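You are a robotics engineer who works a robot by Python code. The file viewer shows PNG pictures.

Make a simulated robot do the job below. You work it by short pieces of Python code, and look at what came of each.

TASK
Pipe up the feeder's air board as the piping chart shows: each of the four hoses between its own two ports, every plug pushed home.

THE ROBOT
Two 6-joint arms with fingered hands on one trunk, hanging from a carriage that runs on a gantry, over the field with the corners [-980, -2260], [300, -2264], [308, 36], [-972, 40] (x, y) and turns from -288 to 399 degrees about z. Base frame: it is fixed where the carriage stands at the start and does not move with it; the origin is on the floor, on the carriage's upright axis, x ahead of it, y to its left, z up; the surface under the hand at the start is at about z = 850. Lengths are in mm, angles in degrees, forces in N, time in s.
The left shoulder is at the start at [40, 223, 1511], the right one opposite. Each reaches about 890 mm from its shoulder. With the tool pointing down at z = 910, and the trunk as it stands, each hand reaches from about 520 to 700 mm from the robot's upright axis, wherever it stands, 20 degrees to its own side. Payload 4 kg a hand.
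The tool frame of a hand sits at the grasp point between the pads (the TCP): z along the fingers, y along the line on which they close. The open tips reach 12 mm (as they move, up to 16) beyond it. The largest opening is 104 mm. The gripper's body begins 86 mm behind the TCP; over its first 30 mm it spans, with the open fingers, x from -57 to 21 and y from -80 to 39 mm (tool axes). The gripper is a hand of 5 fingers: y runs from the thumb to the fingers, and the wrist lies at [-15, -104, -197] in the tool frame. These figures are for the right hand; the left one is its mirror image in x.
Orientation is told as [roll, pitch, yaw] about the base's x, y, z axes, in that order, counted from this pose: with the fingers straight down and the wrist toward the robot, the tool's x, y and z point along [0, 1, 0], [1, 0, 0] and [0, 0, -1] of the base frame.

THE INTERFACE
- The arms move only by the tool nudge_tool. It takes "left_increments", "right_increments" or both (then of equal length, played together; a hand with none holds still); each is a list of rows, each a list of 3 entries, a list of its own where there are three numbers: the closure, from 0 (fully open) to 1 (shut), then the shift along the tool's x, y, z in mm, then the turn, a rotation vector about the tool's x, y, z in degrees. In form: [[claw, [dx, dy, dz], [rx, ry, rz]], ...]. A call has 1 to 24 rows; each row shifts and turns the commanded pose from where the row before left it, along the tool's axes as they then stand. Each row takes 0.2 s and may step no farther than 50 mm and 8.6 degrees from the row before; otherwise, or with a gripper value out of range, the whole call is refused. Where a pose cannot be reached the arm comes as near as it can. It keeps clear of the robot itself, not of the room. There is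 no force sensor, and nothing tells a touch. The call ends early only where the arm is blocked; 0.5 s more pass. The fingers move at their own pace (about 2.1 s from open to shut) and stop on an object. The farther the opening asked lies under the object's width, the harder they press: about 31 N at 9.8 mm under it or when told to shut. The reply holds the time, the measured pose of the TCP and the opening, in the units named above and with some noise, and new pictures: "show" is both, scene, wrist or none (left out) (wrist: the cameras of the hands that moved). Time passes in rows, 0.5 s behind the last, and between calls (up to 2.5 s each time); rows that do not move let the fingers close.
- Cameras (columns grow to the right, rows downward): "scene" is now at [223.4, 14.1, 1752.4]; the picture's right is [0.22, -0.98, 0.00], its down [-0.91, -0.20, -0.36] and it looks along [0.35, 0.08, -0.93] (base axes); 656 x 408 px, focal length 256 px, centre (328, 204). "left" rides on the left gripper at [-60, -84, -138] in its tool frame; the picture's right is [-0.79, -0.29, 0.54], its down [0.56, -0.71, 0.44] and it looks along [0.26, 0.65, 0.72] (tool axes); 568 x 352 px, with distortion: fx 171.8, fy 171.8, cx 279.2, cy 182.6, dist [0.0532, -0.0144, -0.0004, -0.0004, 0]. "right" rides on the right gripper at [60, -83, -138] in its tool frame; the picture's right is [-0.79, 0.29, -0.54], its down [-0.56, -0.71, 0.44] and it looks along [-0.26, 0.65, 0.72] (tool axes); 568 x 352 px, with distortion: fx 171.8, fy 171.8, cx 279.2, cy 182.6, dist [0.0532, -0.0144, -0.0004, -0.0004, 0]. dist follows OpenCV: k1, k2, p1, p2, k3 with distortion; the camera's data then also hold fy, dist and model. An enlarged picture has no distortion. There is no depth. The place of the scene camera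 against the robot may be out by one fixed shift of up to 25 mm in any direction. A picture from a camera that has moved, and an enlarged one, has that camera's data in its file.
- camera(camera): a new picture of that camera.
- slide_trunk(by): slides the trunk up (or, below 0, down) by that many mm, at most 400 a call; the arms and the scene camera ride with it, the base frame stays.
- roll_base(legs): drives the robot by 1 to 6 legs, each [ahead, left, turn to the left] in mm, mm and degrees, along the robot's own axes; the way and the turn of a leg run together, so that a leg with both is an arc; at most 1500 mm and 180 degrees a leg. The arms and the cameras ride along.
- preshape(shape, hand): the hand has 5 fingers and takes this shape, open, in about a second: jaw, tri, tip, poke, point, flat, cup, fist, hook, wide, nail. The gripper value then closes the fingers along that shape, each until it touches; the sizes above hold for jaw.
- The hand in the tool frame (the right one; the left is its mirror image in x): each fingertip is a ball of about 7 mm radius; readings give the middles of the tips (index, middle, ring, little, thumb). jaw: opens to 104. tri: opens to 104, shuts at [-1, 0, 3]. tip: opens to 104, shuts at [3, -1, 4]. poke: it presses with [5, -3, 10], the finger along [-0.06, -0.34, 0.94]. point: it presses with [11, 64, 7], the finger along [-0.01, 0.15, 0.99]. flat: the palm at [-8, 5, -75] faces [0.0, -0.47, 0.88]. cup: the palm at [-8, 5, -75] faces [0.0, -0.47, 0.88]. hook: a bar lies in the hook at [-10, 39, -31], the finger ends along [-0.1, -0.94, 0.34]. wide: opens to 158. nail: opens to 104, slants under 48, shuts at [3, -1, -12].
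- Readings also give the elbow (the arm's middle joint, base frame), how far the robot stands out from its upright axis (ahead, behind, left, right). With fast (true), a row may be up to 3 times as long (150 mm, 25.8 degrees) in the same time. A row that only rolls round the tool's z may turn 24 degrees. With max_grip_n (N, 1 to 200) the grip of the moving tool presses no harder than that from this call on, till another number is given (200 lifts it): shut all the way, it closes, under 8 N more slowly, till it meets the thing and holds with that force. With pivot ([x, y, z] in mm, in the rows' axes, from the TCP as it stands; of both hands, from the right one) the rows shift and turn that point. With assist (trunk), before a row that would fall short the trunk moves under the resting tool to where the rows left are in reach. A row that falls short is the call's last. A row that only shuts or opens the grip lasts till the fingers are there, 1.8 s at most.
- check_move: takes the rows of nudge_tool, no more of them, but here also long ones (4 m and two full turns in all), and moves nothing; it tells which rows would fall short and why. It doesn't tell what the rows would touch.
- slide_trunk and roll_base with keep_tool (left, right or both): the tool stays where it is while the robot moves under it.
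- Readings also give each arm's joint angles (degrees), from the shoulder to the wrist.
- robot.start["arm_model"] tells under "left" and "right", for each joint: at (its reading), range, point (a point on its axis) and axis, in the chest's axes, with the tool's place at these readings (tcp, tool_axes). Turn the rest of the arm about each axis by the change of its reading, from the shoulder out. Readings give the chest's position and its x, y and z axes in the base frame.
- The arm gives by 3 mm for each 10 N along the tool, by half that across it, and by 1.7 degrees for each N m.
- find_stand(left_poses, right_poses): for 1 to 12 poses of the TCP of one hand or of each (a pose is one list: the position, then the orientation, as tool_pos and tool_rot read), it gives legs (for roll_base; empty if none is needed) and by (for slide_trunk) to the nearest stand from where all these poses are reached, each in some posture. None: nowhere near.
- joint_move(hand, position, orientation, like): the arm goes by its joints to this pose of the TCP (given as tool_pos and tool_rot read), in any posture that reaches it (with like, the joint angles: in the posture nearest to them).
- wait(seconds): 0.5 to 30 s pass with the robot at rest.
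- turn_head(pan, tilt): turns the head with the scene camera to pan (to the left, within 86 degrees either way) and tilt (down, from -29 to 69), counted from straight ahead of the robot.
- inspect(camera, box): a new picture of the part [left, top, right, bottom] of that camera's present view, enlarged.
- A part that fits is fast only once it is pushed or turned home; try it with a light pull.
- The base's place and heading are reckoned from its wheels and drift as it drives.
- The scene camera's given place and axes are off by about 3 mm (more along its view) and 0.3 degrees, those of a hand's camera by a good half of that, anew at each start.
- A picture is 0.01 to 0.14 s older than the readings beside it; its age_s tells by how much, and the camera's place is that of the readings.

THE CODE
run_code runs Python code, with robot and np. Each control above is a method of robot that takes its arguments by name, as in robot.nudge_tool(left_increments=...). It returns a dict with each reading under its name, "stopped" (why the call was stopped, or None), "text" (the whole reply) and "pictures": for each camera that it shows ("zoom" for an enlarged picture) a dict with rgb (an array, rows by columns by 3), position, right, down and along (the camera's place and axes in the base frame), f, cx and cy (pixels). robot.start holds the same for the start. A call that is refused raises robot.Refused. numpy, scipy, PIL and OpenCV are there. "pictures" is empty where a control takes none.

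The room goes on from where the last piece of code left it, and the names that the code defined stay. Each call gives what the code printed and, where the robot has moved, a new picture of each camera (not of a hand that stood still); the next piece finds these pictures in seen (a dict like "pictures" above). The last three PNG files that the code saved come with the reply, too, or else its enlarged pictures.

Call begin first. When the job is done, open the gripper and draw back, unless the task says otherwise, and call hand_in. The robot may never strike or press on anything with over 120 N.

Request:
begin()

```text
The code runs in /workdir/runs/start0.
time: 0.0
left_tool_pos: [430.6, 354.0, 1188.5]
left_tool_rot: [0.0, 0.0, 0.1]
left_opening: 103.8
left_shape: jaw
left_fingertips: [[-11.0, 57.4, 2.6], [10.1, 59.6, 3.8], [31.0, 59.0, -0.5], [54.9, 54.5, -17.8], [-0.3, -59.2, 1.6]]
left_joint angles: [-3.5, 35.6, 0.0, 134.0, 26.3, -87.8, 24.0]
left_elbow: [51.7, 426.0, 1228.6]
right_tool_pos: [620.7, -37.2, 981.7]
right_tool_rot: [-0.7, -0.1, 0.0]
right_opening: 103.5
right_shape: jaw
right_fingertips: [[11.2, 57.7, 3.0], [-9.5, 58.9, 4.4], [-31.2, 59.3, -0.7], [-54.8, 55.9, -17.3], [-0.5, -58.2, 1.9]]
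right_joint angles: [26.4, -12.3, 0.0, 61.3, 163.9, 51.5, -172.5]
right_elbow: [216.6, -151.8, 1224.0]
trunk travel left (down, up): [-684.0, 116.0]
robot x, y, heading: [-3.2, 1.0, 0.1]
stands out: [697.0, 94.0, 500.0, 289.0]
chest position: [-0.3, -0.1, 1510.5]
chest axes: [[1.0, 0.0, 0.0], [0.0, 1.0, 0.0], [0.0, 0.0, 1.0]]
head pan, tilt: [12.5, 68.8]
at 0 s; pictures: scene, right, left
```

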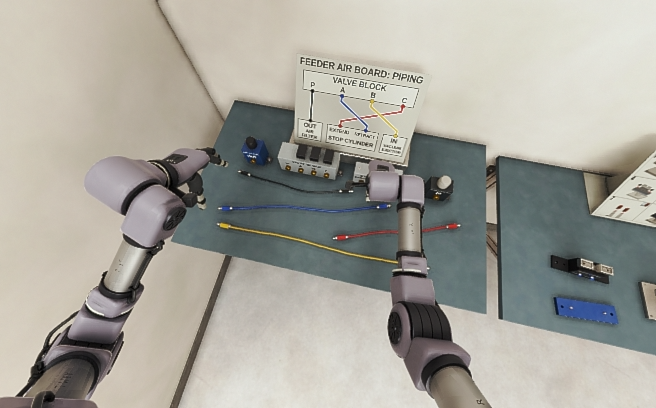

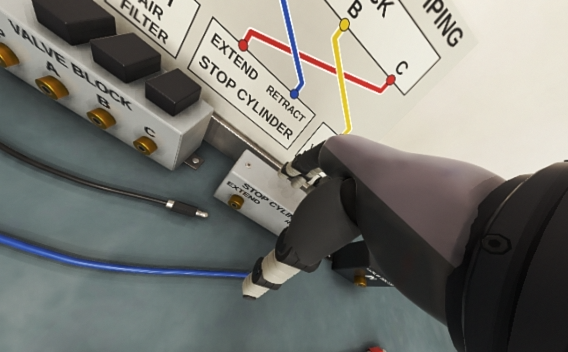

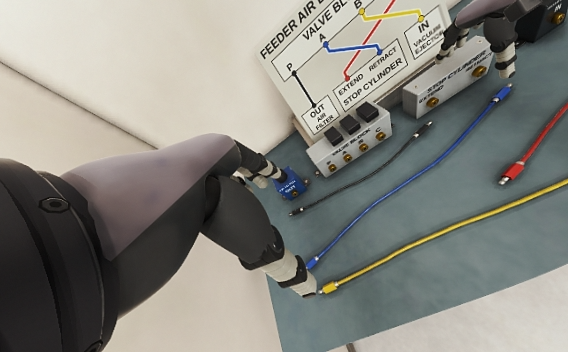

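```python
import json
print({k:v for k,v in robot.start.items() if k not in ('pictures','text')})
for k,p in robot.start['pictures'].items():
    print(k,{a:b for a,b in p.items() if a!='rgb'})
r=robot.inspect(camera='scene',box=[280,45,440,165])
r=robot.inspect(camera='scene',box=[210,120,370,240])
r=robot.inspect(camera='scene',box=[320,140,480,280])
```

```text
{'stopped': None, 'time': 0.0, 'left_tool_pos': [430.6, 354.0, 1188.5], 'left_tool_rot': [0.0, 0.0, 0.1], 'left_opening': 103.8, 'left_shape': 'jaw', 'left_fingertips': [[-11.0, 57.4, 2.6], [10.1, 59.6, 3.8], [31.0, 59.0, -0.5], [54.9, 54.5, -17.8], [-0.3, -59.2, 1.6]], 'left_joint angles': [-3.5, 35.6, 0.0, 134.0, 26.3, -87.8, 24.0], 'left_elbow': [51.7, 426.0, 1228.6], 'right_tool_pos': [620.7, -37.2, 981.7], 'right_tool_rot': [-0.7, -0.1, 0.0], 'right_opening': 103.5, 'right_shape': 'jaw', 'right_fingertips': [[11.2, 57.7, 3.0], [-9.5, 58.9, 4.4], [-31.2, 59.3, -0.7], [-54.8, 55.9, -17.3], [-0.5, -58.2, 1.9]], 'right_joint angles': [26.4, -12.3, 0.0, 61.3, 163.9, 51.5, -172.5], 'right_elbow': [216.6, -151.8, 1224.0], 'trunk travel left (down, up)': [-684.0, 116.0], 'robot x, y, heading': [-3.2, 1.0, 0.1], 'stands out': [697.0, 94.0, 500.0, 289.0], 'chest position': [-0.3, -0.1, 1510.5], 'chest axes': [[1.0, 0.0, 0.0], [0.0, 1.0, 0.0], [0.0, 0.0, 1.0]], 'head pan, tilt': [12.5, 68.8], 'arm_model': {'left': {'at': [-3.5, 35.63, 0.0, 133.98, 26.28, -87.79, 24.0], 'range': [[-66.0, 170.0], [-23.0, 147.0], [0.0, 0.0], [2.0, 144.0], [-164.0, 164.0], [-115.0, 115.0], [-172.0, 172.0]], 'point': [[40.0, 152.3, 0.0], [40.0, 223.0, 0.0], [34.9, 283.1, -83.7], [53.1, 423.5, -281.0], [147.4, 396.2, -248.6], [325.7, 368.4, -124.3], [358.8, 368.4, -168.2]], 'axis': [[0.0, -1.0, 0.0], [0.9981, 0.0, -0.0611], [0.0, 0.0, 0.0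], [-0.0356, -0.8128, -0.5815], [-0.7527, 0.4045, -0.5194], [-0.323, -0.9144, -0.2442], [-0.6023, -0.0004, 0.7983]], 'slides': [False, False, False, False, False, False, False], 'tcp': [430.3, 353.4, -321.4], 'tool_axes': [[-0.0018, 1.0, -0.0008], [1.0, 0.0018, 0.0006], [0.0006, -0.0008, -1.0]]}, 'right': {'at': [26.44, -12.3, 0.0, 61.31, 163.86, 51.5, -172.46], 'range': [[-66.0, 170.0], [-23.0, 147.0], [0.0, 0.0], [2.0, 144.0], [-164.0, 164.0], [-115.0, 115.0], [-172.0, 172.0]], 'point': [[40.0, -152.4, 0.0], [40.0, -223.0, 0.0], [84.9, -201.0, -90.3], [216.8, -149.7, -287.5], [313.7, -133.9, -320.1], [516.0, -50.4, -331.9], [549.1, -50.9, -375.8]], 'axis': [[0.0, -1.0, 0.0], [-0.8954, 0.0, -0.4453], [0.0, 0.0, 0.0], [0.0949, -0.977, -0.1908], [0.9943, 0.1023, -0.0293], [-0.1045, 0.9905, -0.0895], [0.6035, -0.0083, -0.7973]], 'slides': [False, False, False, False, False, False, False], 'tcp': [620.8, -37.5, -529.1], 'tool_axes': [[0.0001, 0.9999, -0.0104], [1.0, -0.0001, 0.0021], [0.0021, -0.0104, -0.9999]]}}}
scene {'position': array([ 223.4,   14.1, 1752.4]), 'right': array([ 0.2166, -0.9763,  0.    ]), 'down': array([-0.9099, -0.2019, -0.3624]), 'along': array([ 0.3538,  0.0785, -0.932 ]), 'f': 255.5, 'cx': 328.0, 'cy': 204.0, 'age_s': 0.036}
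right {'position': array([ 537.9,   25.1, 1118.6]), 'right': array([ 0.2866, -0.7828,  0.5523]), 'down': array([-0.7048, -0.5628, -0.432 ]), 'along': array([ 0.649 , -0.2655, -0.7131]), 'f': 171.8, 'cx': 279.2, 'cy': 182.6, 'fy': 171.8, 'dist': array([ 0.0532, -0.0144, -0.0004, -0.0004,  0.    ]), 'model': 'radial', 'age_s': 0.051}
left {'position': array([ 347.6,  292.8, 1328.3]), 'right': array([-0.2859, -0.7892, -0.5436]), 'down': array([-0.7059,  0.557 , -0.4375]), 'along': array([ 0.6479,  0.2586, -0.7164]), 'f': 171.8, 'cx': 279.2, 'cy': 182.6, 'fy': 171.8, 'dist': array([ 0.0532, -0.0144, -0.0004, -0.0004,  0.    ]), 'model': 'radial', 'age_s': 0.028}
at 0 s; pictures: 002_zoom.png, 003_zoom.png, 004_zoom.png
```

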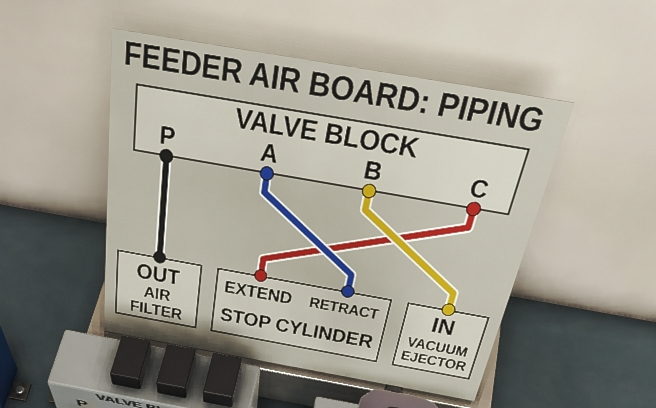

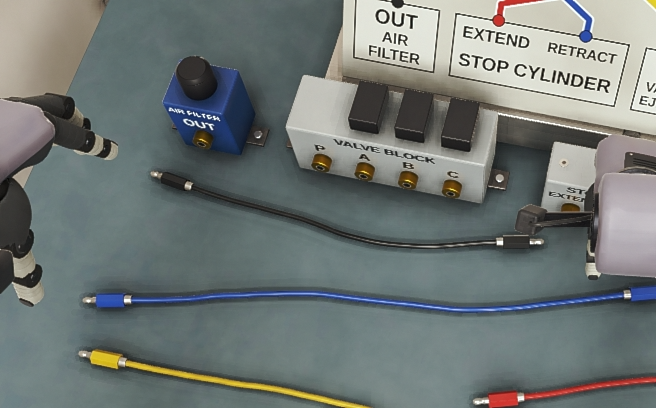

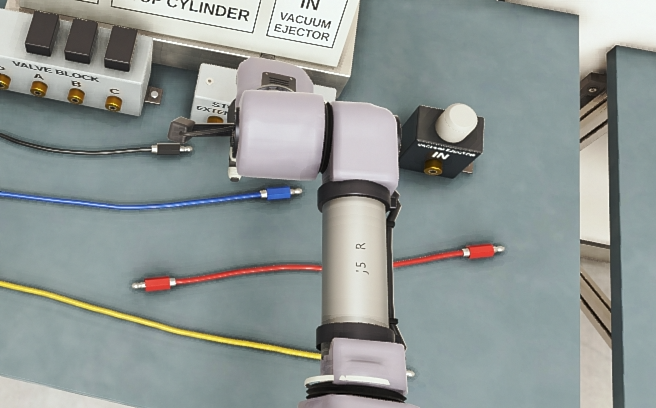

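```python
import cv2
from scipy.spatial.transform import Rotation as Rot
from PIL import Image, ImageDraw
np.set_printoptions(precision=2,suppress=True,linewidth=160)
R0=np.array([[0,1,0],[1,0,0],[0,0,-1.]]).T
def rpy2R(r): return Rot.from_euler('xyz',r,degrees=True).as_matrix()@R0
def R2rpy(R): return Rot.from_matrix(R@R0.T).as_euler('xyz',degrees=True)
S={'last':robot.start,'grip':{'left':0.0,'right':0.0}}
def upd(r):
    if 'left_tool_pos' in r: S['last']=r
    if r.get('stopped'): print('STOPPED:',r['stopped'])
    return r
def pose(h):
    r=S['last']; return np.array(r[h+'_tool_pos'],float),rpy2R(r[h+'_tool_rot'])
def st(h=None):
    r=S['last']
    for hh in ([h] if h else ['left','right']):
        print(hh,r[hh+'_tool_pos'],r[hh+'_tool_rot'],'open',r[hh+'_opening'],'J',r[hh+'_joint angles'],'elb',r[hh+'_elbow'])
    print('base',r['robot x, y, heading'],'chest',r['chest position'],'t',r['time'])
def rows_to(p,R,p1,R1,g,step=40,astep=8):
    d=np.asarray(p1,float)-p; rv=Rot.from_matrix(R.T@R1).as_rotvec()
    n=int(max(1,np.ceil(np.linalg.norm(d)/step),np.ceil(np.degrees(np.linalg.norm(rv))/astep)))
    rows=[];Rc=R.copy()
    for i in range(n):
        rows.append([float(g),(Rc.T@d/n).tolist(),np.degrees(rv/n).tolist()])
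        Rc=Rc@Rot.from_rotvec(rv/n).as_matrix()
    return rows
def ray(pic,uv):
    u,v=uv
    if 'dist' in pic and pic['dist'] is not None and np.any(pic['dist']):
        K=np.array([[pic['f'],0,pic['cx']],[0,pic.get('fy',pic['f']),pic['cy']],[0,0,1]])
        x,y=cv2.undistortPoints(np.array([[[u,v]]],float),K,np.array(pic['dist'],float))[0,0]
    else:
        x,y=(u-pic['cx'])/pic['f'],(v-pic['cy'])/pic['f']
    d=np.array(pic['along'])+x*np.array(pic['right'])+y*np.array(pic['down'])
    return np.array(pic['position'],float),d/np.linalg.norm(d)
def onz(pic,uv,z):
    o,d=ray(pic,uv); return o+d*(z-o[2])/d[2]
def proj(pic,P):
    q=np.asarray(P,float)-pic['position']
    x,y,z=q@pic['right'],q@pic['down'],q@pic['along']; x/=z;y/=z
    if 'dist' in pic and pic['dist'] is not None and np.any(pic['dist']):
        k1,k2,p1,p2,k3=pic['dist']; r2=x*x+y*y; k=1+k1*r2+k2*r2*r2+k3*r2**3
        x,y=x*k+2*p1*x*y+p2*(r2+2*x*x),y*k+p1*(r2+2*y*y)+2*p2*x*y
    return np.array([pic['cx']+pic['f']*x,pic['cy']+pic['f']*y])
def tri(obs):
    A=np.zeros((3,3));b=np.zeros(3);L=[]
    for pic,uv in obs:
        o,d=ray(pic,uv);M=np.eye(3)-np.outer(d,d);A+=M;b+=M@o;L.append((o,M))
    P=np.linalg.solve(A,b)
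    return P,np.array([np.linalg.norm(M@(P-o)) for o,M in L])
def chk(h,p1,rpy):
    p,R=pose(h); R1=rpy2R(rpy) if np.ndim(rpy)==1 else rpy
    rows=rows_to(p,R,p1,R1,S['grip'][h],step=100,astep=15)
    r=robot.check_move(**{h+'_increments':rows}); return r
def mv(h,p1,rpy=None,g=None,step=40,astep=8,**kw):
    p,R=pose(h); R1=R if rpy is None else (rpy2R(rpy) if np.ndim(rpy)==1 else rpy)
    if g is not None: S['grip'][h]=g
    rows=rows_to(p,R,p1,R1,S['grip'][h],step,astep)
    for i in range(0,len(rows),24):
        r=upd(robot.nudge_tool(**{h+'_increments':rows[i:i+24]},**kw))
        if r.get('stopped'): break
    return r
sp=robot.start['pictures']
for n,a,b in [('blkL',(247,162),(290,214)),('P',(288,159),(332,167))]:
    print(n,tri([(sp['scene'],a),(sp['left'],b)]))
for n,a in [('blkL',(247,162.5)),('blkR',(343,191)),('blueL',(217,208)),('yelL',(217,224)),('redL',(332,238)),('redR',(462,226))]:
    print(n,onz(sp['scene'],a,856))
r=chk('right',[520,-330,1150],[0,0,0]);print(r['text'])
```

```text
blkL (array([804.07, 576.74, 579.03]), array([4.56, 4.56]))
P (array([699.89, 279.1 , 869.74]), array([11.23, 11.23]))
blkL [667.86 446.12 856.  ]
blkR [628.46  44.96 856.  ]
blueL [458.05 491.6  856.  ]
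yelL [399.32 468.51 856.  ]
redL [439.32  47.34 856.  ]
redR [ 585.47 -405.54  856.  ]
right hand would fall short: row 1, 2, 3, 4 (row 1: joint 4, 6 at its end (1 is at the shoulder); short by 79.0 mm and 1.0 degrees; another posture of the arm reaches the last pose; with assist the robot looks for a place from which the rows are in reach)
right fingertips at the last pose, as now bent (base frame): [[578.0, -320.0, 1146.0], [579.0, -341.0, 1145.0], [579.0, -362.0, 1149.0], [575.0, -386.0, 1167.0], [461.0, -331.0, 1147.0]]
at 0 s; pictures: scene
```

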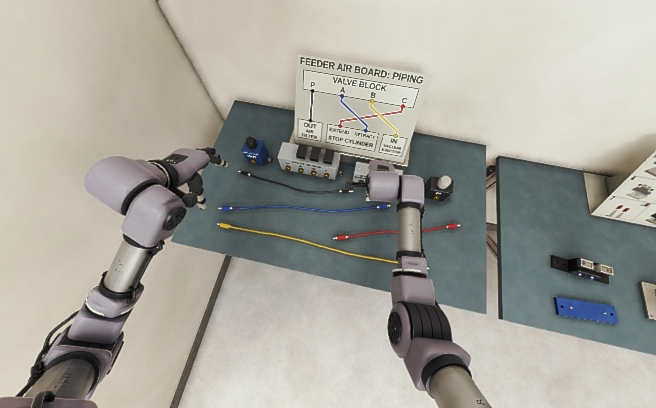

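```python
from scipy.optimize import least_squares
AM=robot.start['arm_model']
IDX=[0,1,3,4,5,6]
def fk(h,q,full=False):
    m=AM[h];Rr=np.eye(3);t=np.zeros(3);pts=[]
    for i in range(7):
        a=np.array(m['axis'][i]);pt=np.array(m['point'][i])
        pts.append(Rr@pt+t)
        if i==2: continue
        a=a/np.linalg.norm(a)
        Ri=Rot.from_rotvec(a*np.radians(q[i]-m['at'][i])).as_matrix()
        t=Rr@(pt-Ri@pt)+t;Rr=Rr@Ri
    P=Rr@np.array(m['tcp'])+t;R=Rr@np.array(m['tool_axes']).T
    return (P,R,np.array(pts)) if full else (P,R)
def Rz(a): return Rot.from_euler('z',a,degrees=True).as_matrix()
def chest_now():
    r=S['last'];return np.array(r['chest position']),np.array(r['chest axes']).T
def ik(h,P,R,q0,chest=None):
    c,C=chest if chest is not None else chest_now()
    Pc=C.T@(np.asarray(P,float)-c);Rc=C.T@R
    rg=np.array(AM[h]['range'])[IDX]
    def f(x):
        q=np.zeros(7);q[IDX]=x;p,r=fk(h,q)
        return np.r_[p-Pc,200*Rot.from_matrix(r@Rc.T).as_rotvec()]
    x0=np.clip(np.array(q0,float)[IDX],rg[:,0]+.1,rg[:,1]-.1)
    s=least_squares(f,x0,bounds=(rg[:,0],rg[:,1]),max_nfev=60)
    q=np.zeros(7);q[IDX]=s.x
    mar=min((s.x-rg[:,0]).min(),(rg[:,1]-s.x).min())
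    return q,np.linalg.norm(s.fun),mar
def ikall(h,P,R,chest=None):
    out=[]
    for a in (-110,0,110):
      for b in (-60,60):
        for c in (-110,0,110):
          q,e,m=ik(h,P,R,[20,20,0,80,a,b,c],chest)
          if e<1 and not any(np.abs(q-o[0]).max()<2 for o in out): out.append((q,m))
    return out
import time
t=time.time()
for h in ['left','right']:
    print(h,fk(h,S['last'][h+'_joint angles'])[0])
for q,m in ikall('right',[500,-330,1150],rpy2R([0,0,0])): print(q,m)
print(time.time()-t)
```

```text
left [ 430.24  353.11 -321.41]
right [ 620.36  -37.38 -529.54]
[   9.62   40.48    0.    107.07 -143.56   76.04 -168.68] 3.3219496315060155
[  9.13  15.12   0.   117.3   13.34 -88.63   6.88] 26.372542107090595
1.6225228309631348
at 0 s; pictures: none, as the robot has not moved
```

```python
r=upd(robot.slide_trunk(by=100));st()
sol=ikall('right',[480,-380,1250],rpy2R([0,0,0]))
for q,m in sol: print(q,m)
q=max(sol,key=lambda s:s[1])[0]
r=upd(robot.joint_move(hand='right',position=[480,-380,1250],orientation=[0,0,0],like=q.tolist()));st()
```

```text
left [430.1, 353.4, 1289.0] [-0.1, 0.0, 0.1] open 103.8 J [-3.3, 35.9, 0.0, 134.1, 26.5, -88.1, 24.2] elb [59.2, 427.0, 1330.7]
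right [621.2, -37.9, 1080.5] [-0.7, -0.2, 0.0] open 103.5 J [26.3, -12.4, 0.0, 61.9, 163.9, 51.9, -172.6] elb [217.5, -147.9, 1320.4]
base [-3.2, 1.0, 0.1] chest [-0.4, -1.0, 1607.7] t 1.8
[   3.99   52.88    0.    105.47 -133.44   67.06 -166.65] 5.35062452028663
[  3.04  30.58   0.   119.7   25.19 -82.45  14.73] 24.304402680336892
left [430.2, 353.3, 1289.4] [-0.1, 0.0, 0.1] open 103.8 J [-3.4, 35.7, 0.0, 134.0, 26.4, -87.9, 24.1] elb [57.6, 425.8, 1329.0]
right [480.3, -381.9, 1249.7] [0.2, 0.0, -0.2] open 103.8 J [2.8, 30.9, 0.0, 119.5, 25.4, -81.9, 15.1] elb [84.1, -398.9, 1316.6]
base [-3.2, 1.0, 0.1] chest [0.2, 0.1, 1609.2] t 6.1
at 6 s; pictures: scene, right, left
```

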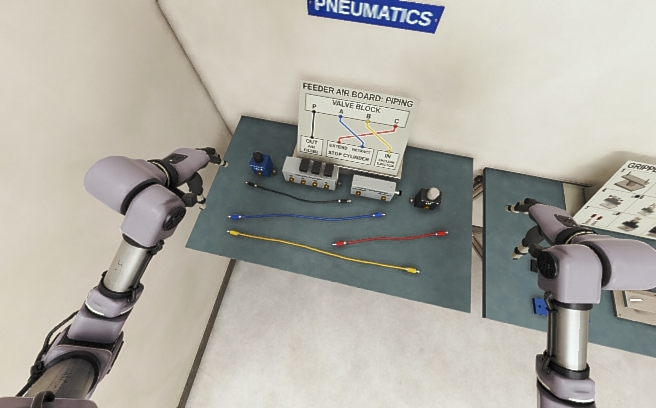

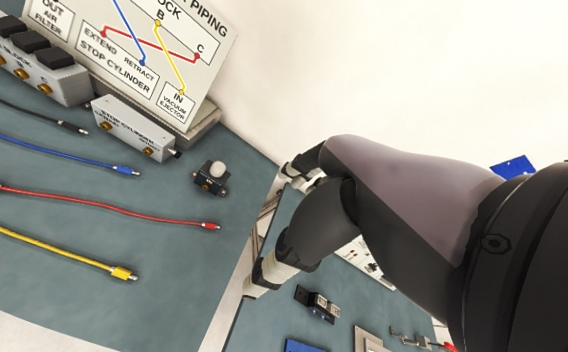

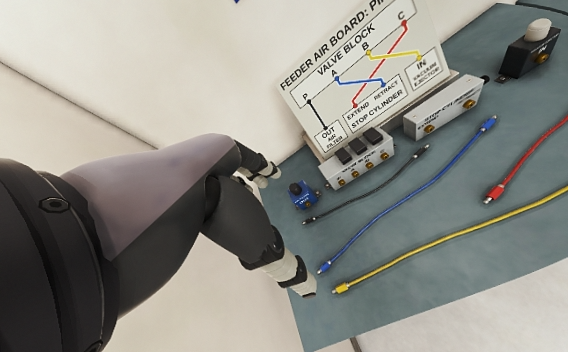

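```python
r=upd(robot.slide_trunk(by=-220));st()
def zoom(cam,box):
    return robot.inspect(camera=cam,box=[int(b) for b in box])['pictures']['zoom']
def zoomP(cam,P,w=110,pic=None):
    pic=pic or robot.camera(camera=cam)['pictures'][cam]
    u,v=proj(pic,P);H,W=pic['rgb'].shape[:2];hh=w*H/W
    l=np.clip(u-w/2,0,W-w);t=np.clip(v-hh/2,0,H-hh)
    return zoom(cam,[l,t,l+w,t+hh])
sc=robot.camera(camera='scene')['pictures']['scene']
z1=zoomP('scene',[720,310,880],150,sc)
z2=zoomP('scene',[720,-40,880],130,sc)
z3=zoomP('scene',[700,-300,880],110,sc)
print({a:b for a,b in z1.items() if a!='rgb'},z1['rgb'].shape)
```

```text
left [430.8, 353.0, 1069.8] [-0.1, 0.0, 0.1] open 103.8 J [-3.5, 35.6, 0.0, 134.0, 26.2, -87.7, 24.0] elb [51.7, 424.9, 1112.9]
right [479.5, -380.0, 1030.8] [0.2, 0.1, -0.1] open 103.8 J [2.7, 30.8, 0.0, 119.4, 25.4, -81.9, 14.9] elb [85.8, -396.2, 1097.0]
base [-3.2, 1.0, 0.1] chest [0.7, 0.5, 1391.6] t 9.3
{'position': array([ 223.4,   14.1, 1633.6]), 'right': array([ 0.22, -0.98,  0.  ]), 'down': array([-0.91, -0.2 , -0.36]), 'along': array([ 0.35,  0.08, -0.93]), 'f': 1108.9, 'cx': 553.7, 'cy': 499.1, 'age_s': 0.035} (408, 656, 3)
at 9 s; pictures: scene, right, left, 012_zoom.png, 013_zoom.png, 014_zoom.png
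```

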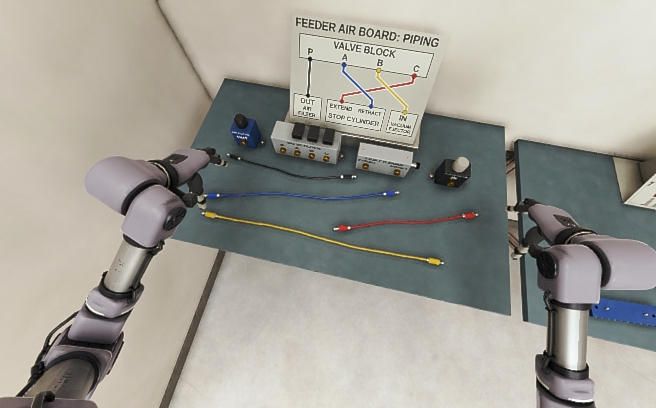

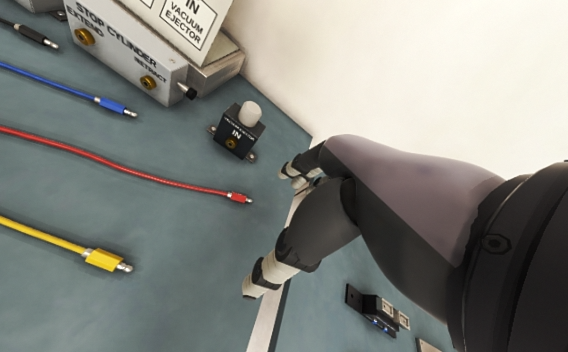

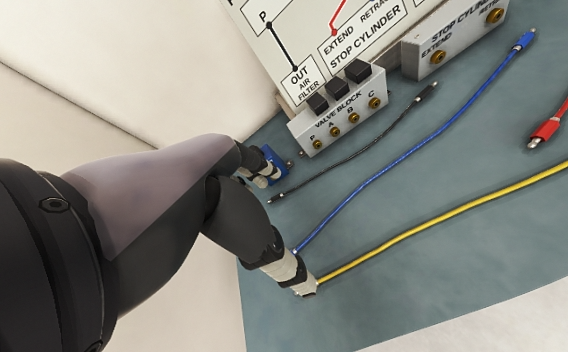

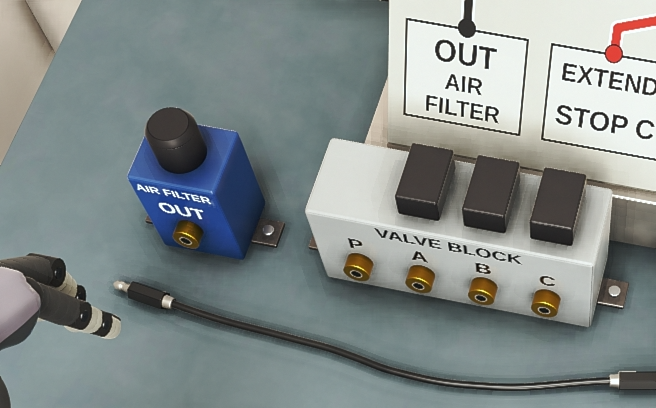

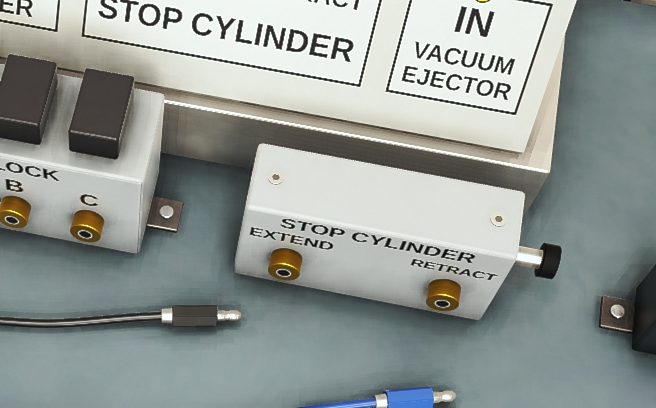

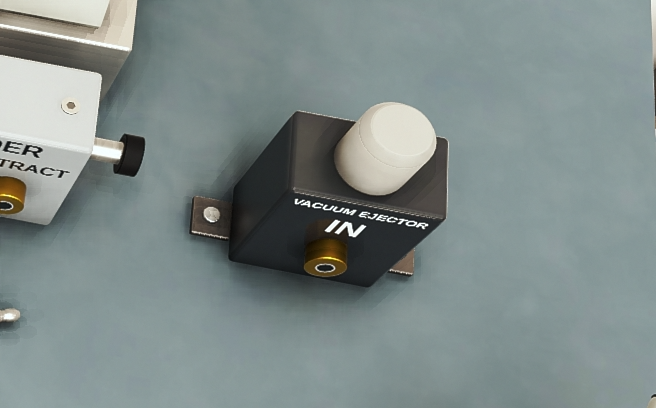

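```python
zl1=zoom('left',[285,60,415,160])
zl2=zoom('left',[395,0,545,110])
zr1=zoom('right',[50,10,200,130])
for z in (zl1,zl2,zr1): print({a:b for a,b in z.items() if a!='rgb'},z['rgb'].shape)
```

```text
{'position': array([ 346.5,  294. , 1209.6]), 'right': array([-0.29, -0.79, -0.54]), 'down': array([-0.71,  0.55, -0.44]), 'along': array([ 0.65,  0.26, -0.72]), 'f': 616.0, 'cx': 36.4, 'cy': 429.6, 'age_s': 0.027} (351, 568, 3)
{'position': array([ 346.5,  294. , 1209.6]), 'right': array([-0.29, -0.79, -0.54]), 'down': array([-0.71,  0.55, -0.44]), 'along': array([ 0.65,  0.26, -0.72]), 'f': 544.1, 'cx': -307.8, 'cy': 570.7, 'age_s': 0.027} (351, 568, 3)
{'position': array([ 397.6, -319.8, 1168.3]), 'right': array([ 0.29, -0.79,  0.54]), 'down': array([-0.71, -0.56, -0.44]), 'along': array([ 0.65, -0.26, -0.72]), 'f': 522.3, 'cx': 732.8, 'cy': 502.9, 'age_s': 0.05} (351, 568, 3)
at 9 s; pictures: 016_zoom.png, 017_zoom.png, 018_zoom.png
```

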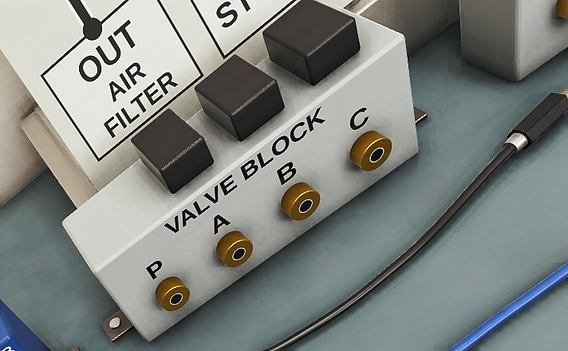

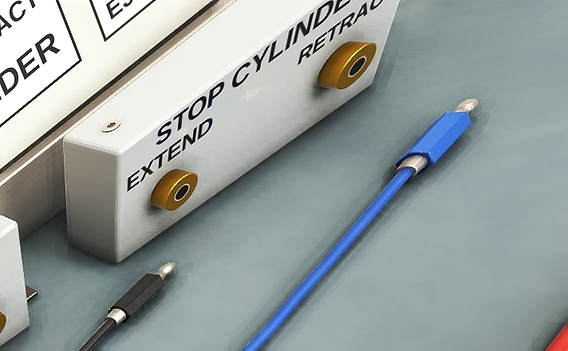

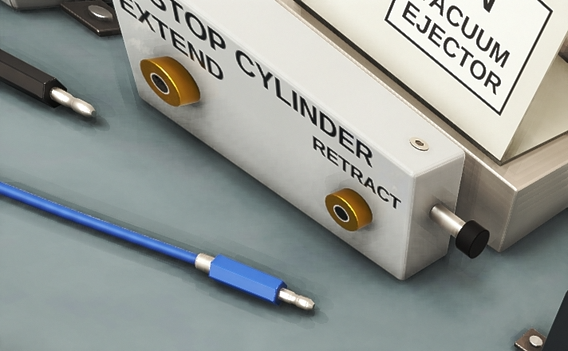

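```python
for n,o in dict(EXT=[(zl2,(181.5,192)),(zr1,(158.5,82.5)),(z2,(285,270))],RET=[(zl2,(357,66.5)),(zr1,(341,213)),(z2,(443,301.5))],
  bluetip=[(zl2,(477,101)),(zr1,(314,306)),(z2,(456,396))],blktip=[(zl2,(174,263)),(zr1,(95,112)),(z2,(241,315))],
  screw=[(zl2,(111,127)),(z2,(276,178))],screw2=[(zr1,(420,144)),(z2,(498.5,219))],
  P=[(zl1,(176,298)),(z1,(356,272))],A=[(zl1,(237.5,253)),(z1,(418,283.5))],B=[(zl1,(305,206)),(z1,(481,296))],C=[(zl1,(376.5,155)),(z1,(544.5,308.5))]).items():
    print(n,*tri(o), tri(o[:2])[0] if len(o)>2 else '', (proj(o[-1][0],tri(o[:2])[0])-o[-1][1]) if len(o)>2 else '')
```

```text
EXT [661.89 -11.12 885.66] [4.11 2.85 5.43] [662.63  -6.98 885.4 ] [-13.72  -4.68]
RET [ 661.6  -115.77  885.48] [4.02 3.01 5.55] [ 662.68 -111.81  884.95] [-13.92  -5.45]
bluetip [ 611.21 -138.    856.87] [3.78 2.96 5.64] [ 612.62 -134.17  856.36] [-13.11  -7.19]
blktip [639.77  10.23 856.66] [3.68 2.25 5.05] [641.14  13.73 856.61] [-10.62  -7.11]
screw [705.42   3.52 927.44] [3.63 3.63]  
screw2 [ 690.97 -136.99  941.98] [1.1 1.1]  
P [667.48 275.07 878.67] [3.11 3.11]  
A [668.76 224.35 877.72] [3.26 3.26]  
B [669.12 172.79 876.37] [3. 3.]  
C [669.04 121.15 876.21] [2.94 2.94]
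at 9 s; pictures: none, as the robot has not moved
```

```python
known=[([662.63,-6.98,885.4],(285,270)),([662.68,-111.81,884.95],(443,301.5)),([612.62,-134.17,856.36],(456,396)),([641.14,13.73,856.61],(241,315))]
def shifted(pic,s):
    p=dict(pic);p['position']=np.array(pic['position'])+s;return p
def f(s):
    res=[]
    for P,uv in known: res+=list(proj(shifted(z2,s),P)-uv)
    for a,b in [((176,298),(356,272)),((237.5,253),(418,283.5)),((305,206),(481,296)),((376.5,155),(544.5,308.5))]:
        res+=list(proj(shifted(z1,s),onz(zl1,a,885.2))-b)
    return res
s=least_squares(f,[0,0,0]);print(s.x,s.fun);SH=s.x
for n,a in dict(P=(176,298),A=(237.5,253),B=(305,206),C=(376.5,155)).items(): print(n,onz(zl1,a,885.2))
print('OUT',onz(shifted(z1,SH),(185,238),885.2),'IN',onz(shifted(z3,SH),(325,267.5),885.2))
print('filter base',onz(shifted(z1,SH),(167,251),850),onz(shifted(z1,SH),(243,259),850))
print('ej base',onz(shifted(z3,SH),(230,260),850),onz(shifted(z3,SH),(369,287),850))
print('valve base',onz(shifted(z1,SH),(327,277),850),onz(shifted(z1,SH),(590,326),850))
s0=shifted(sp['scene'],SH)
print('left wall',onz(s0,(228,257),0),onz(s0,(172,405),0))
print('table',[onz(s0,a,850) for a in [(235,100),(172,241),(486,313),(486,145)]])
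r=upd(robot.preshape(shape='tri',hand='right'));print(r['right_fingertips'],r['right_opening'])
r=upd(robot.preshape(shape='tri',hand='left'));print(r['left_fingertips'],r['left_opening'])
for g in (0.5,0.7,0.85,1.0):
    r=upd(robot.nudge_tool(right_increments=[[g,[0,0,0],[0,0,0]]]*2));print(g,r['right_fingertips'],r['right_opening'])
S['grip']['right']=1.0
```

```text
[ 5.69  8.45 -4.79] [-1.55  1.57 -0.28  1.13  0.53  0.11  0.92 -0.66  0.43 -0.87  0.31 -1.17 -0.17 -0.3  -0.1  -0.25]
P [664.59 277.17 885.2 ]
A [665.24 227.29 885.2 ]
B [664.11 176.89 885.2 ]
C [663.87 126.36 885.2 ]
OUT [664.58 418.2  885.2 ] IN [ 661.83 -285.2   885.2 ]
filter base [669.94 447.2  850.  ] [676.15 383.52 850.  ]
ej base [ 675.42 -247.04  850.  ] [ 675.39 -324.48  850.  ]
valve base [674.57 311.07 850.  ] [676.36  91.89 850.  ]
left wall [368.38 749.12   0.  ] [-480.61  763.13    0.  ]
table [array([967.47, 613.01, 850.  ]), array([310.95, 610.96, 850.  ]), array([ 311.34, -482.48,  850.  ]), array([ 967.49, -483.88,  850.  ])]
[[11.2, 57.7, 3.0], [-9.5, 58.9, 4.4], [-25.5, -7.7, -50.2], [-42.4, -11.3, -56.0], [-0.5, -58.2, 1.9]] 104.2
[[-11.0, 57.4, 2.6], [10.1, 59.6, 3.8], [25.8, -6.5, -53.0], [42.5, -11.1, -55.9], [-0.3, -59.2, 1.6]] 103.9
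0.5 [[9.4, 33.1, 3.6], [-10.1, 33.0, 3.7], [-25.5, -7.5, -54.4], [-42.1, -9.9, -61.9], [-0.3, -34.4, 3.7]] 51.5
0.7 [[8.0, 23.2, 4.4], [-10.0, 22.7, 3.7], [-25.5, -7.5, -54.4], [-41.9, -10.2, -62.3], [0.2, -23.9, 2.6]] 31.3
0.85 [[7.7, 15.3, 4.2], [-10.2, 15.0, 4.0], [-25.5, -7.5, -54.4], [-41.9, -10.2, -62.3], [-0.3, -16.1, 2.3]] 14.6
1.0 [[5.7, 4.2, 4.2], [-10.3, 0.7, 2.8], [-25.5, -6.6, -59.0], [-43.1, -10.4, -65.5], [-1.2, -2.8, 1.9]] 0.0
at 17 s; pictures: scene, right
```

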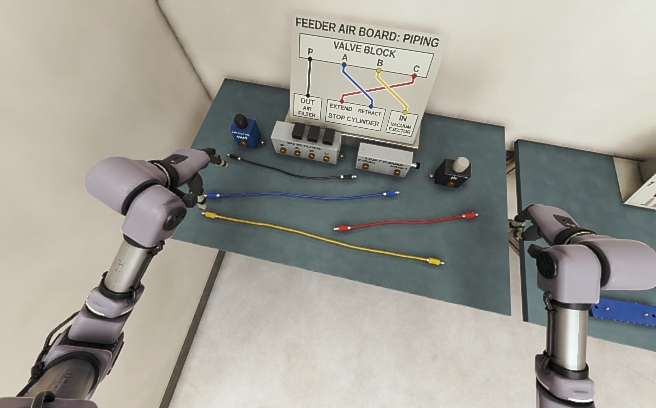

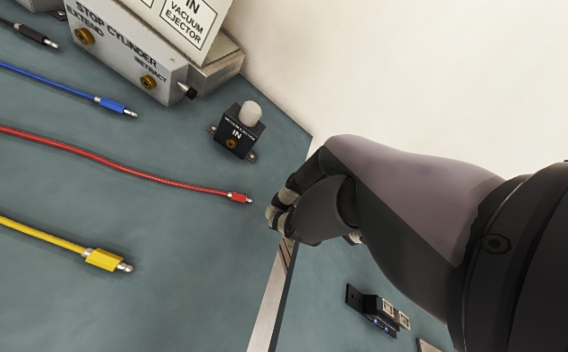

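```python
PORT=dict(OUT=418.2,P=277.2,A=227.2,B=177,C=126.6,EXT=-7,RET=-111.8,IN=-285.2)
def stand(x,y,hd,z): return np.array([x,y,z],float),Rz(hd)
def evalseq(h,poses,ch,q0):
    q=q0;ms=[];qs=[]
    for P,R in poses:
        q,e,m=ik(h,P,R,q,ch)
        if e>1: return -e,qs
        ms.append(m);qs.append(q)
    return min(ms),qs
t=time.time()
for h,P,rpy in [('right',[630,418,890],[0,0,-90]),('left',[630,418,890],[0,0,90]),('left',[630,418,890],[0,0,-90])]:
  for ch in [(0,30,0,1400),(150,30,0,1400),(150,30,30,1400),(280,30,30,1450),(280,30,60,1450)]:
    print(h,rpy,ch,[(q.round(0).tolist(),round(m)) for q,m in ikall(h,P,rpy2R(rpy),stand(*ch))])
print(time.time()-t)
```

```text
right [0, 0, -90] (0, 30, 0, 1400) []
right [0, 0, -90] (150, 30, 0, 1400) []
right [0, 0, -90] (150, 30, 30, 1400) []
right [0, 0, -90] (280, 30, 30, 1450) []
right [0, 0, -90] (280, 30, 60, 1450) []
left [0, 0, 90] (0, 30, 0, 1400) [([56.0, 1.0, 0.0, 3.0, -41.0, -65.0, 109.0], 1), ([49.0, 10.0, 0.0, 31.0, 149.0, 78.0, -92.0], 15)]
left [0, 0, 90] (150, 30, 0, 1400) [([15.0, 1.0, 0.0, 76.0, -36.0, -91.0, 89.0], 24), ([14.0, 17.0, 0.0, 88.0, 159.0, 99.0, -98.0], 5)]
left [0, 0, 90] (150, 30, 30, 1400) [([34.0, -17.0, 0.0, 57.0, 131.0, 79.0, -108.0], 6)]
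left [0, 0, 90] (280, 30, 30, 1450) [([10.0, -23.0, 0.0, 66.0, -60.0, -68.0, 81.0], 0), ([9.0, -14.0, 0.0, 86.0, 134.0, 77.0, -117.0], 9)]
left [0, 0, 90] (280, 30, 60, 1450) []
left [0, 0, -90] (0, 30, 0, 1400) []
left [0, 0, -90] (150, 30, 0, 1400) [([25.0, 26.0, 0.0, 66.0, 60.0, -99.0, -96.0], 16), ([28.0, 32.0, 0.0, 42.0, -118.0, 92.0, 62.0], 23)]
left [0, 0, -90] (150, 30, 30, 1400) []
left [0, 0, -90] (280, 30, 30, 1450) [([35.0, -3.0, 0.0, 49.0, 30.0, -101.0, -116.0], 14), ([37.0, 7.0, 0.0, 33.0, -145.0, 93.0, 49.0], 19)]
left [0, 0, -90] (280, 30, 60, 1450) []
27.63416028022766
at 17 s; pictures: none, as the robot has not moved
```

```python
def _rod(a,th):
    K=np.array([[0,-a[2],a[1]],[a[2],0,-a[0]],[-a[1],a[0],0]])
    return np.eye(3)[None]+np.sin(th)[:,None,None]*K+(1-np.cos(th))[:,None,None]*(K@K)
MD={h:dict(ax=[np.array(AM[h]['axis'][i])/np.linalg.norm(AM[h]['axis'][i]) for i in IDX],pt=[np.array(AM[h]['point'][i]) for i in IDX],at=np.radians(np.array(AM[h]['at'])[IDX]),rg=np.radians(np.array(AM[h]['range'])[IDX]),tcp=np.array(AM[h]['tcp']),T=np.array(AM[h]['tool_axes']).T) for h in AM}
def fkb(h,Q):
    m=MD[h];n=len(Q);Rr=np.tile(np.eye(3),(n,1,1));t=np.zeros((n,3));A=[];Pn=[]
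    for i in range(6):
        A.append(Rr@m['ax'][i]);Pn.append(Rr@m['pt'][i]+t)
        Ri=_rod(m['ax'][i],Q[:,i]-m['at'][i])
        t=np.einsum('nij,nj->ni',Rr,m['pt'][i]-Ri@m['pt'][i])+t;Rr=Rr@Ri
    return Rr@m['tcp']+t,Rr@m['T'],np.stack(A,1),np.stack(Pn,1)
def ikb(h,Pc,Rc,Q0,it=30):
    Q=np.radians(Q0).copy();rg=MD[h]['rg']
    for k in range(it):
        P,R,A,Pn=fkb(h,Q)
        e=np.c_[Pc-P,300*Rot.from_matrix(Rc@R.transpose(0,2,1)).as_rotvec()]
        J=np.concatenate([np.cross(A,P[:,None]-Pn),300*A],2).transpose(0,2,1)
        dq=np.einsum('nji,nj->ni',J,np.linalg.solve(J@J.transpose(0,2,1)+100*np.eye(6),e[...,None])[...,0])
        dq*=np.minimum(1,0.4/np.maximum(np.abs(dq).max(1),1e-9))[:,None]
        Q=np.clip(Q+dq,rg[:,0],rg[:,1])
    err=np.linalg.norm(e,axis=1);mar=np.degrees(np.minimum(Q-rg[:,0],rg[:,1]-Q).min(1))
    return np.degrees(Q),err,np.where(err<1.5,mar,-err),Pn
def gR(h,az,lean=0,roll=0):
    # plug points to azimuth az; hand leans back by lean; roll>0 tips the wrist from the thumb side toward upright
    s=1 if h=='right' else -1
    return Rz(az)@Rot.from_euler('x',s*roll,degrees=True).as_matrix()@Rot.from_euler('y',-lean,degrees=True).as_matrix()@rpy2R([0,0,-90*s])
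STANDS=np.array([(x,y,hd,z) for x in (-100,0,100,200,290) for y in (30,-100,-250,-400,-550) for hd in (-60,-40,-20,0,20,40,60,80) for z in (1250,1350,1450,1550,1620)],float)
def search(h,poses,stands=STANDS,seed=(20,20,80,0,-70,0),top=4):
    C=Rot.from_euler('z',stands[:,2:3],degrees=True).as_matrix();c=stands[:,[0,1,3]]
    Q=np.tile(np.array(seed,float),(len(stands),1));M=np.full(len(stands),999.);QS=[]
    for P,R in poses:
        Q,e,m,_=ikb(h,np.einsum('nji,nj->ni',C,np.array(P)-c),C.transpose(0,2,1)@R,Q);M=np.minimum(M,m);QS.append(Q)
    o=np.argsort(-M)[:top]
    for i in o: print('   ',stands[i],round(M[i],1),[q[i].round(0).astype(int).tolist() for q in QS])
    return M,QS
t=time.time()
print(gR('right',0,20,20),gR('left',0,20,20))
for lean in (0,25):
  for roll in (0,30):
    print('right lean',lean,'roll',roll)
    search('right',[([668,420,861],gR('right',80,lean,0)),([600,418,885],gR('right',0,lean,roll)),([645,418,885],gR('right',0,lean,roll))],top=2)
  print('left lean',lean)
  search('left',[([645,418,885],gR('left',0,lean,0)),([600,418,885],gR('left',0,lean,0)),([668,420,861],gR('left',80,lean,0))],top=2)
print(time.time()-t)
```

```text
[[ 0.94  0.    0.34]
 [-0.12 -0.94  0.32]
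 [ 0.32 -0.34 -0.88]] [[-0.94  0.    0.34]
 [-0.12  0.94 -0.32]
 [-0.32 -0.34 -0.88]]
right lean 0 roll 0
    [ 200.   30.   80. 1450.] 3.1 [[13, 2, 63, -36, -79, 98], [34, 1, 41, -6, -112, 169], [39, 5, 31, -5, -107, 166]]
    [ 200.   30.   60. 1350.] -9.1 [[26, -17, 60, -52, -81, 83], [53, -18, 21, -19, -112, 166], [56, -14, 18, -18, -110, 163]]
right lean 0 roll 30
    [   0.   30.   80. 1450.] 16.1 [[34, 19, 24, -25, -55, 94], [25, 24, 53, 19, -88, 156], [35, 26, 35, 18, -80, 149]]
    [ 100.   30.   60. 1350.] 9.8 [[35, -7, 48, -43, -75, 82], [35, -6, 64, -9, -105, 152], [40, -2, 56, -5, -102, 150]]
left lean 0
    [ 290. -100.    0. 1450.] 13.7 [[-6, 21, 86, -17, -81, 95], [-15, 23, 93, -15, -81, 98], [30, 19, 35, 2, -101, 155]]
    [ 290. -100.   20. 1350.] 8.7 [[15, 0, 85, -35, -86, 68], [8, 2, 94, -32, -88, 67], [50, 1, 25, -18, -106, 149]]
right lean 25 roll 0
    [   0.   30.   80. 1350.] 3.7 [[6, 28, 76, -11, -61, 104], [41, 13, 35, -24, -106, 167], [54, 16, 10, -25, -93, 168]]
    [ 100.   30.   60. 1250.] -9.3 [[22, -7, 84, -35, -73, 79], [51, -16, 35, -44, -115, 164], [57, -12, 24, -40, -111, 165]]
right lean 25 roll 30
    [   0.   30.   60. 1250.] 11.4 [[31, 5, 70, -24, -68, 80], [41, -5, 64, -26, -103, 161], [46, 0, 55, -22, -99, 160]]
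    [ 100.   30.   60. 1250.] 6.5 [[22, -7, 84, -35, -73, 79], [33, -17, 76, -38, -108, 161], [36, -11, 71, -32, -106, 161]]
left lean 25
    [ 290. -250.   20. 1250.] 15.3 [[13, 28, 95, -1, -75, 80], [4, 36, 103, 5, -74, 87], [52, 8, 29, -35, -100, 150]]
    [ 290. -100.   20. 1350.] 10.0 [[1, 4, 98, -26, -67, 83], [-6, 8, 105, -23, -67, 84], [37, -5, 41, -40, -103, 162]]
11.227218866348267
at 17 s; pictures: none, as the robot has not moved
```

```python
r=upd(robot.slide_trunk(by=80))
r=mv('left',[430,440,1200]);st()
sc=robot.camera(camera='scene')['pictures']['scene']
za=zoomP('scene',[540,400,856],170,sc)
zb=zoomP('scene',[520,0,856],170,sc)
zc=zoomP('scene',[470,-300,856],170,sc)
```

```text
left [429.4, 395.7, 1174.5] [0.0, 0.0, 0.1] open 103.9 J [-18.8, 74.4, 0.0, 133.5, 38.5, -60.3, 49.9] elb [39.4, 553.9, 1373.7]
right [480.4, -380.0, 1110.0] [0.0, 0.0, 0.0] open 0.0 J [2.9, 30.5, 0.0, 119.4, 25.1, -82.0, 14.5] elb [83.8, -398.2, 1176.3]
base [-3.2, 0.9, 0.1] chest [0.8, 0.7, 1470.4] t 21.8
at 22 s; pictures: scene, right, left, 029_zoom.png, 030_zoom.png, 031_zoom.png
```

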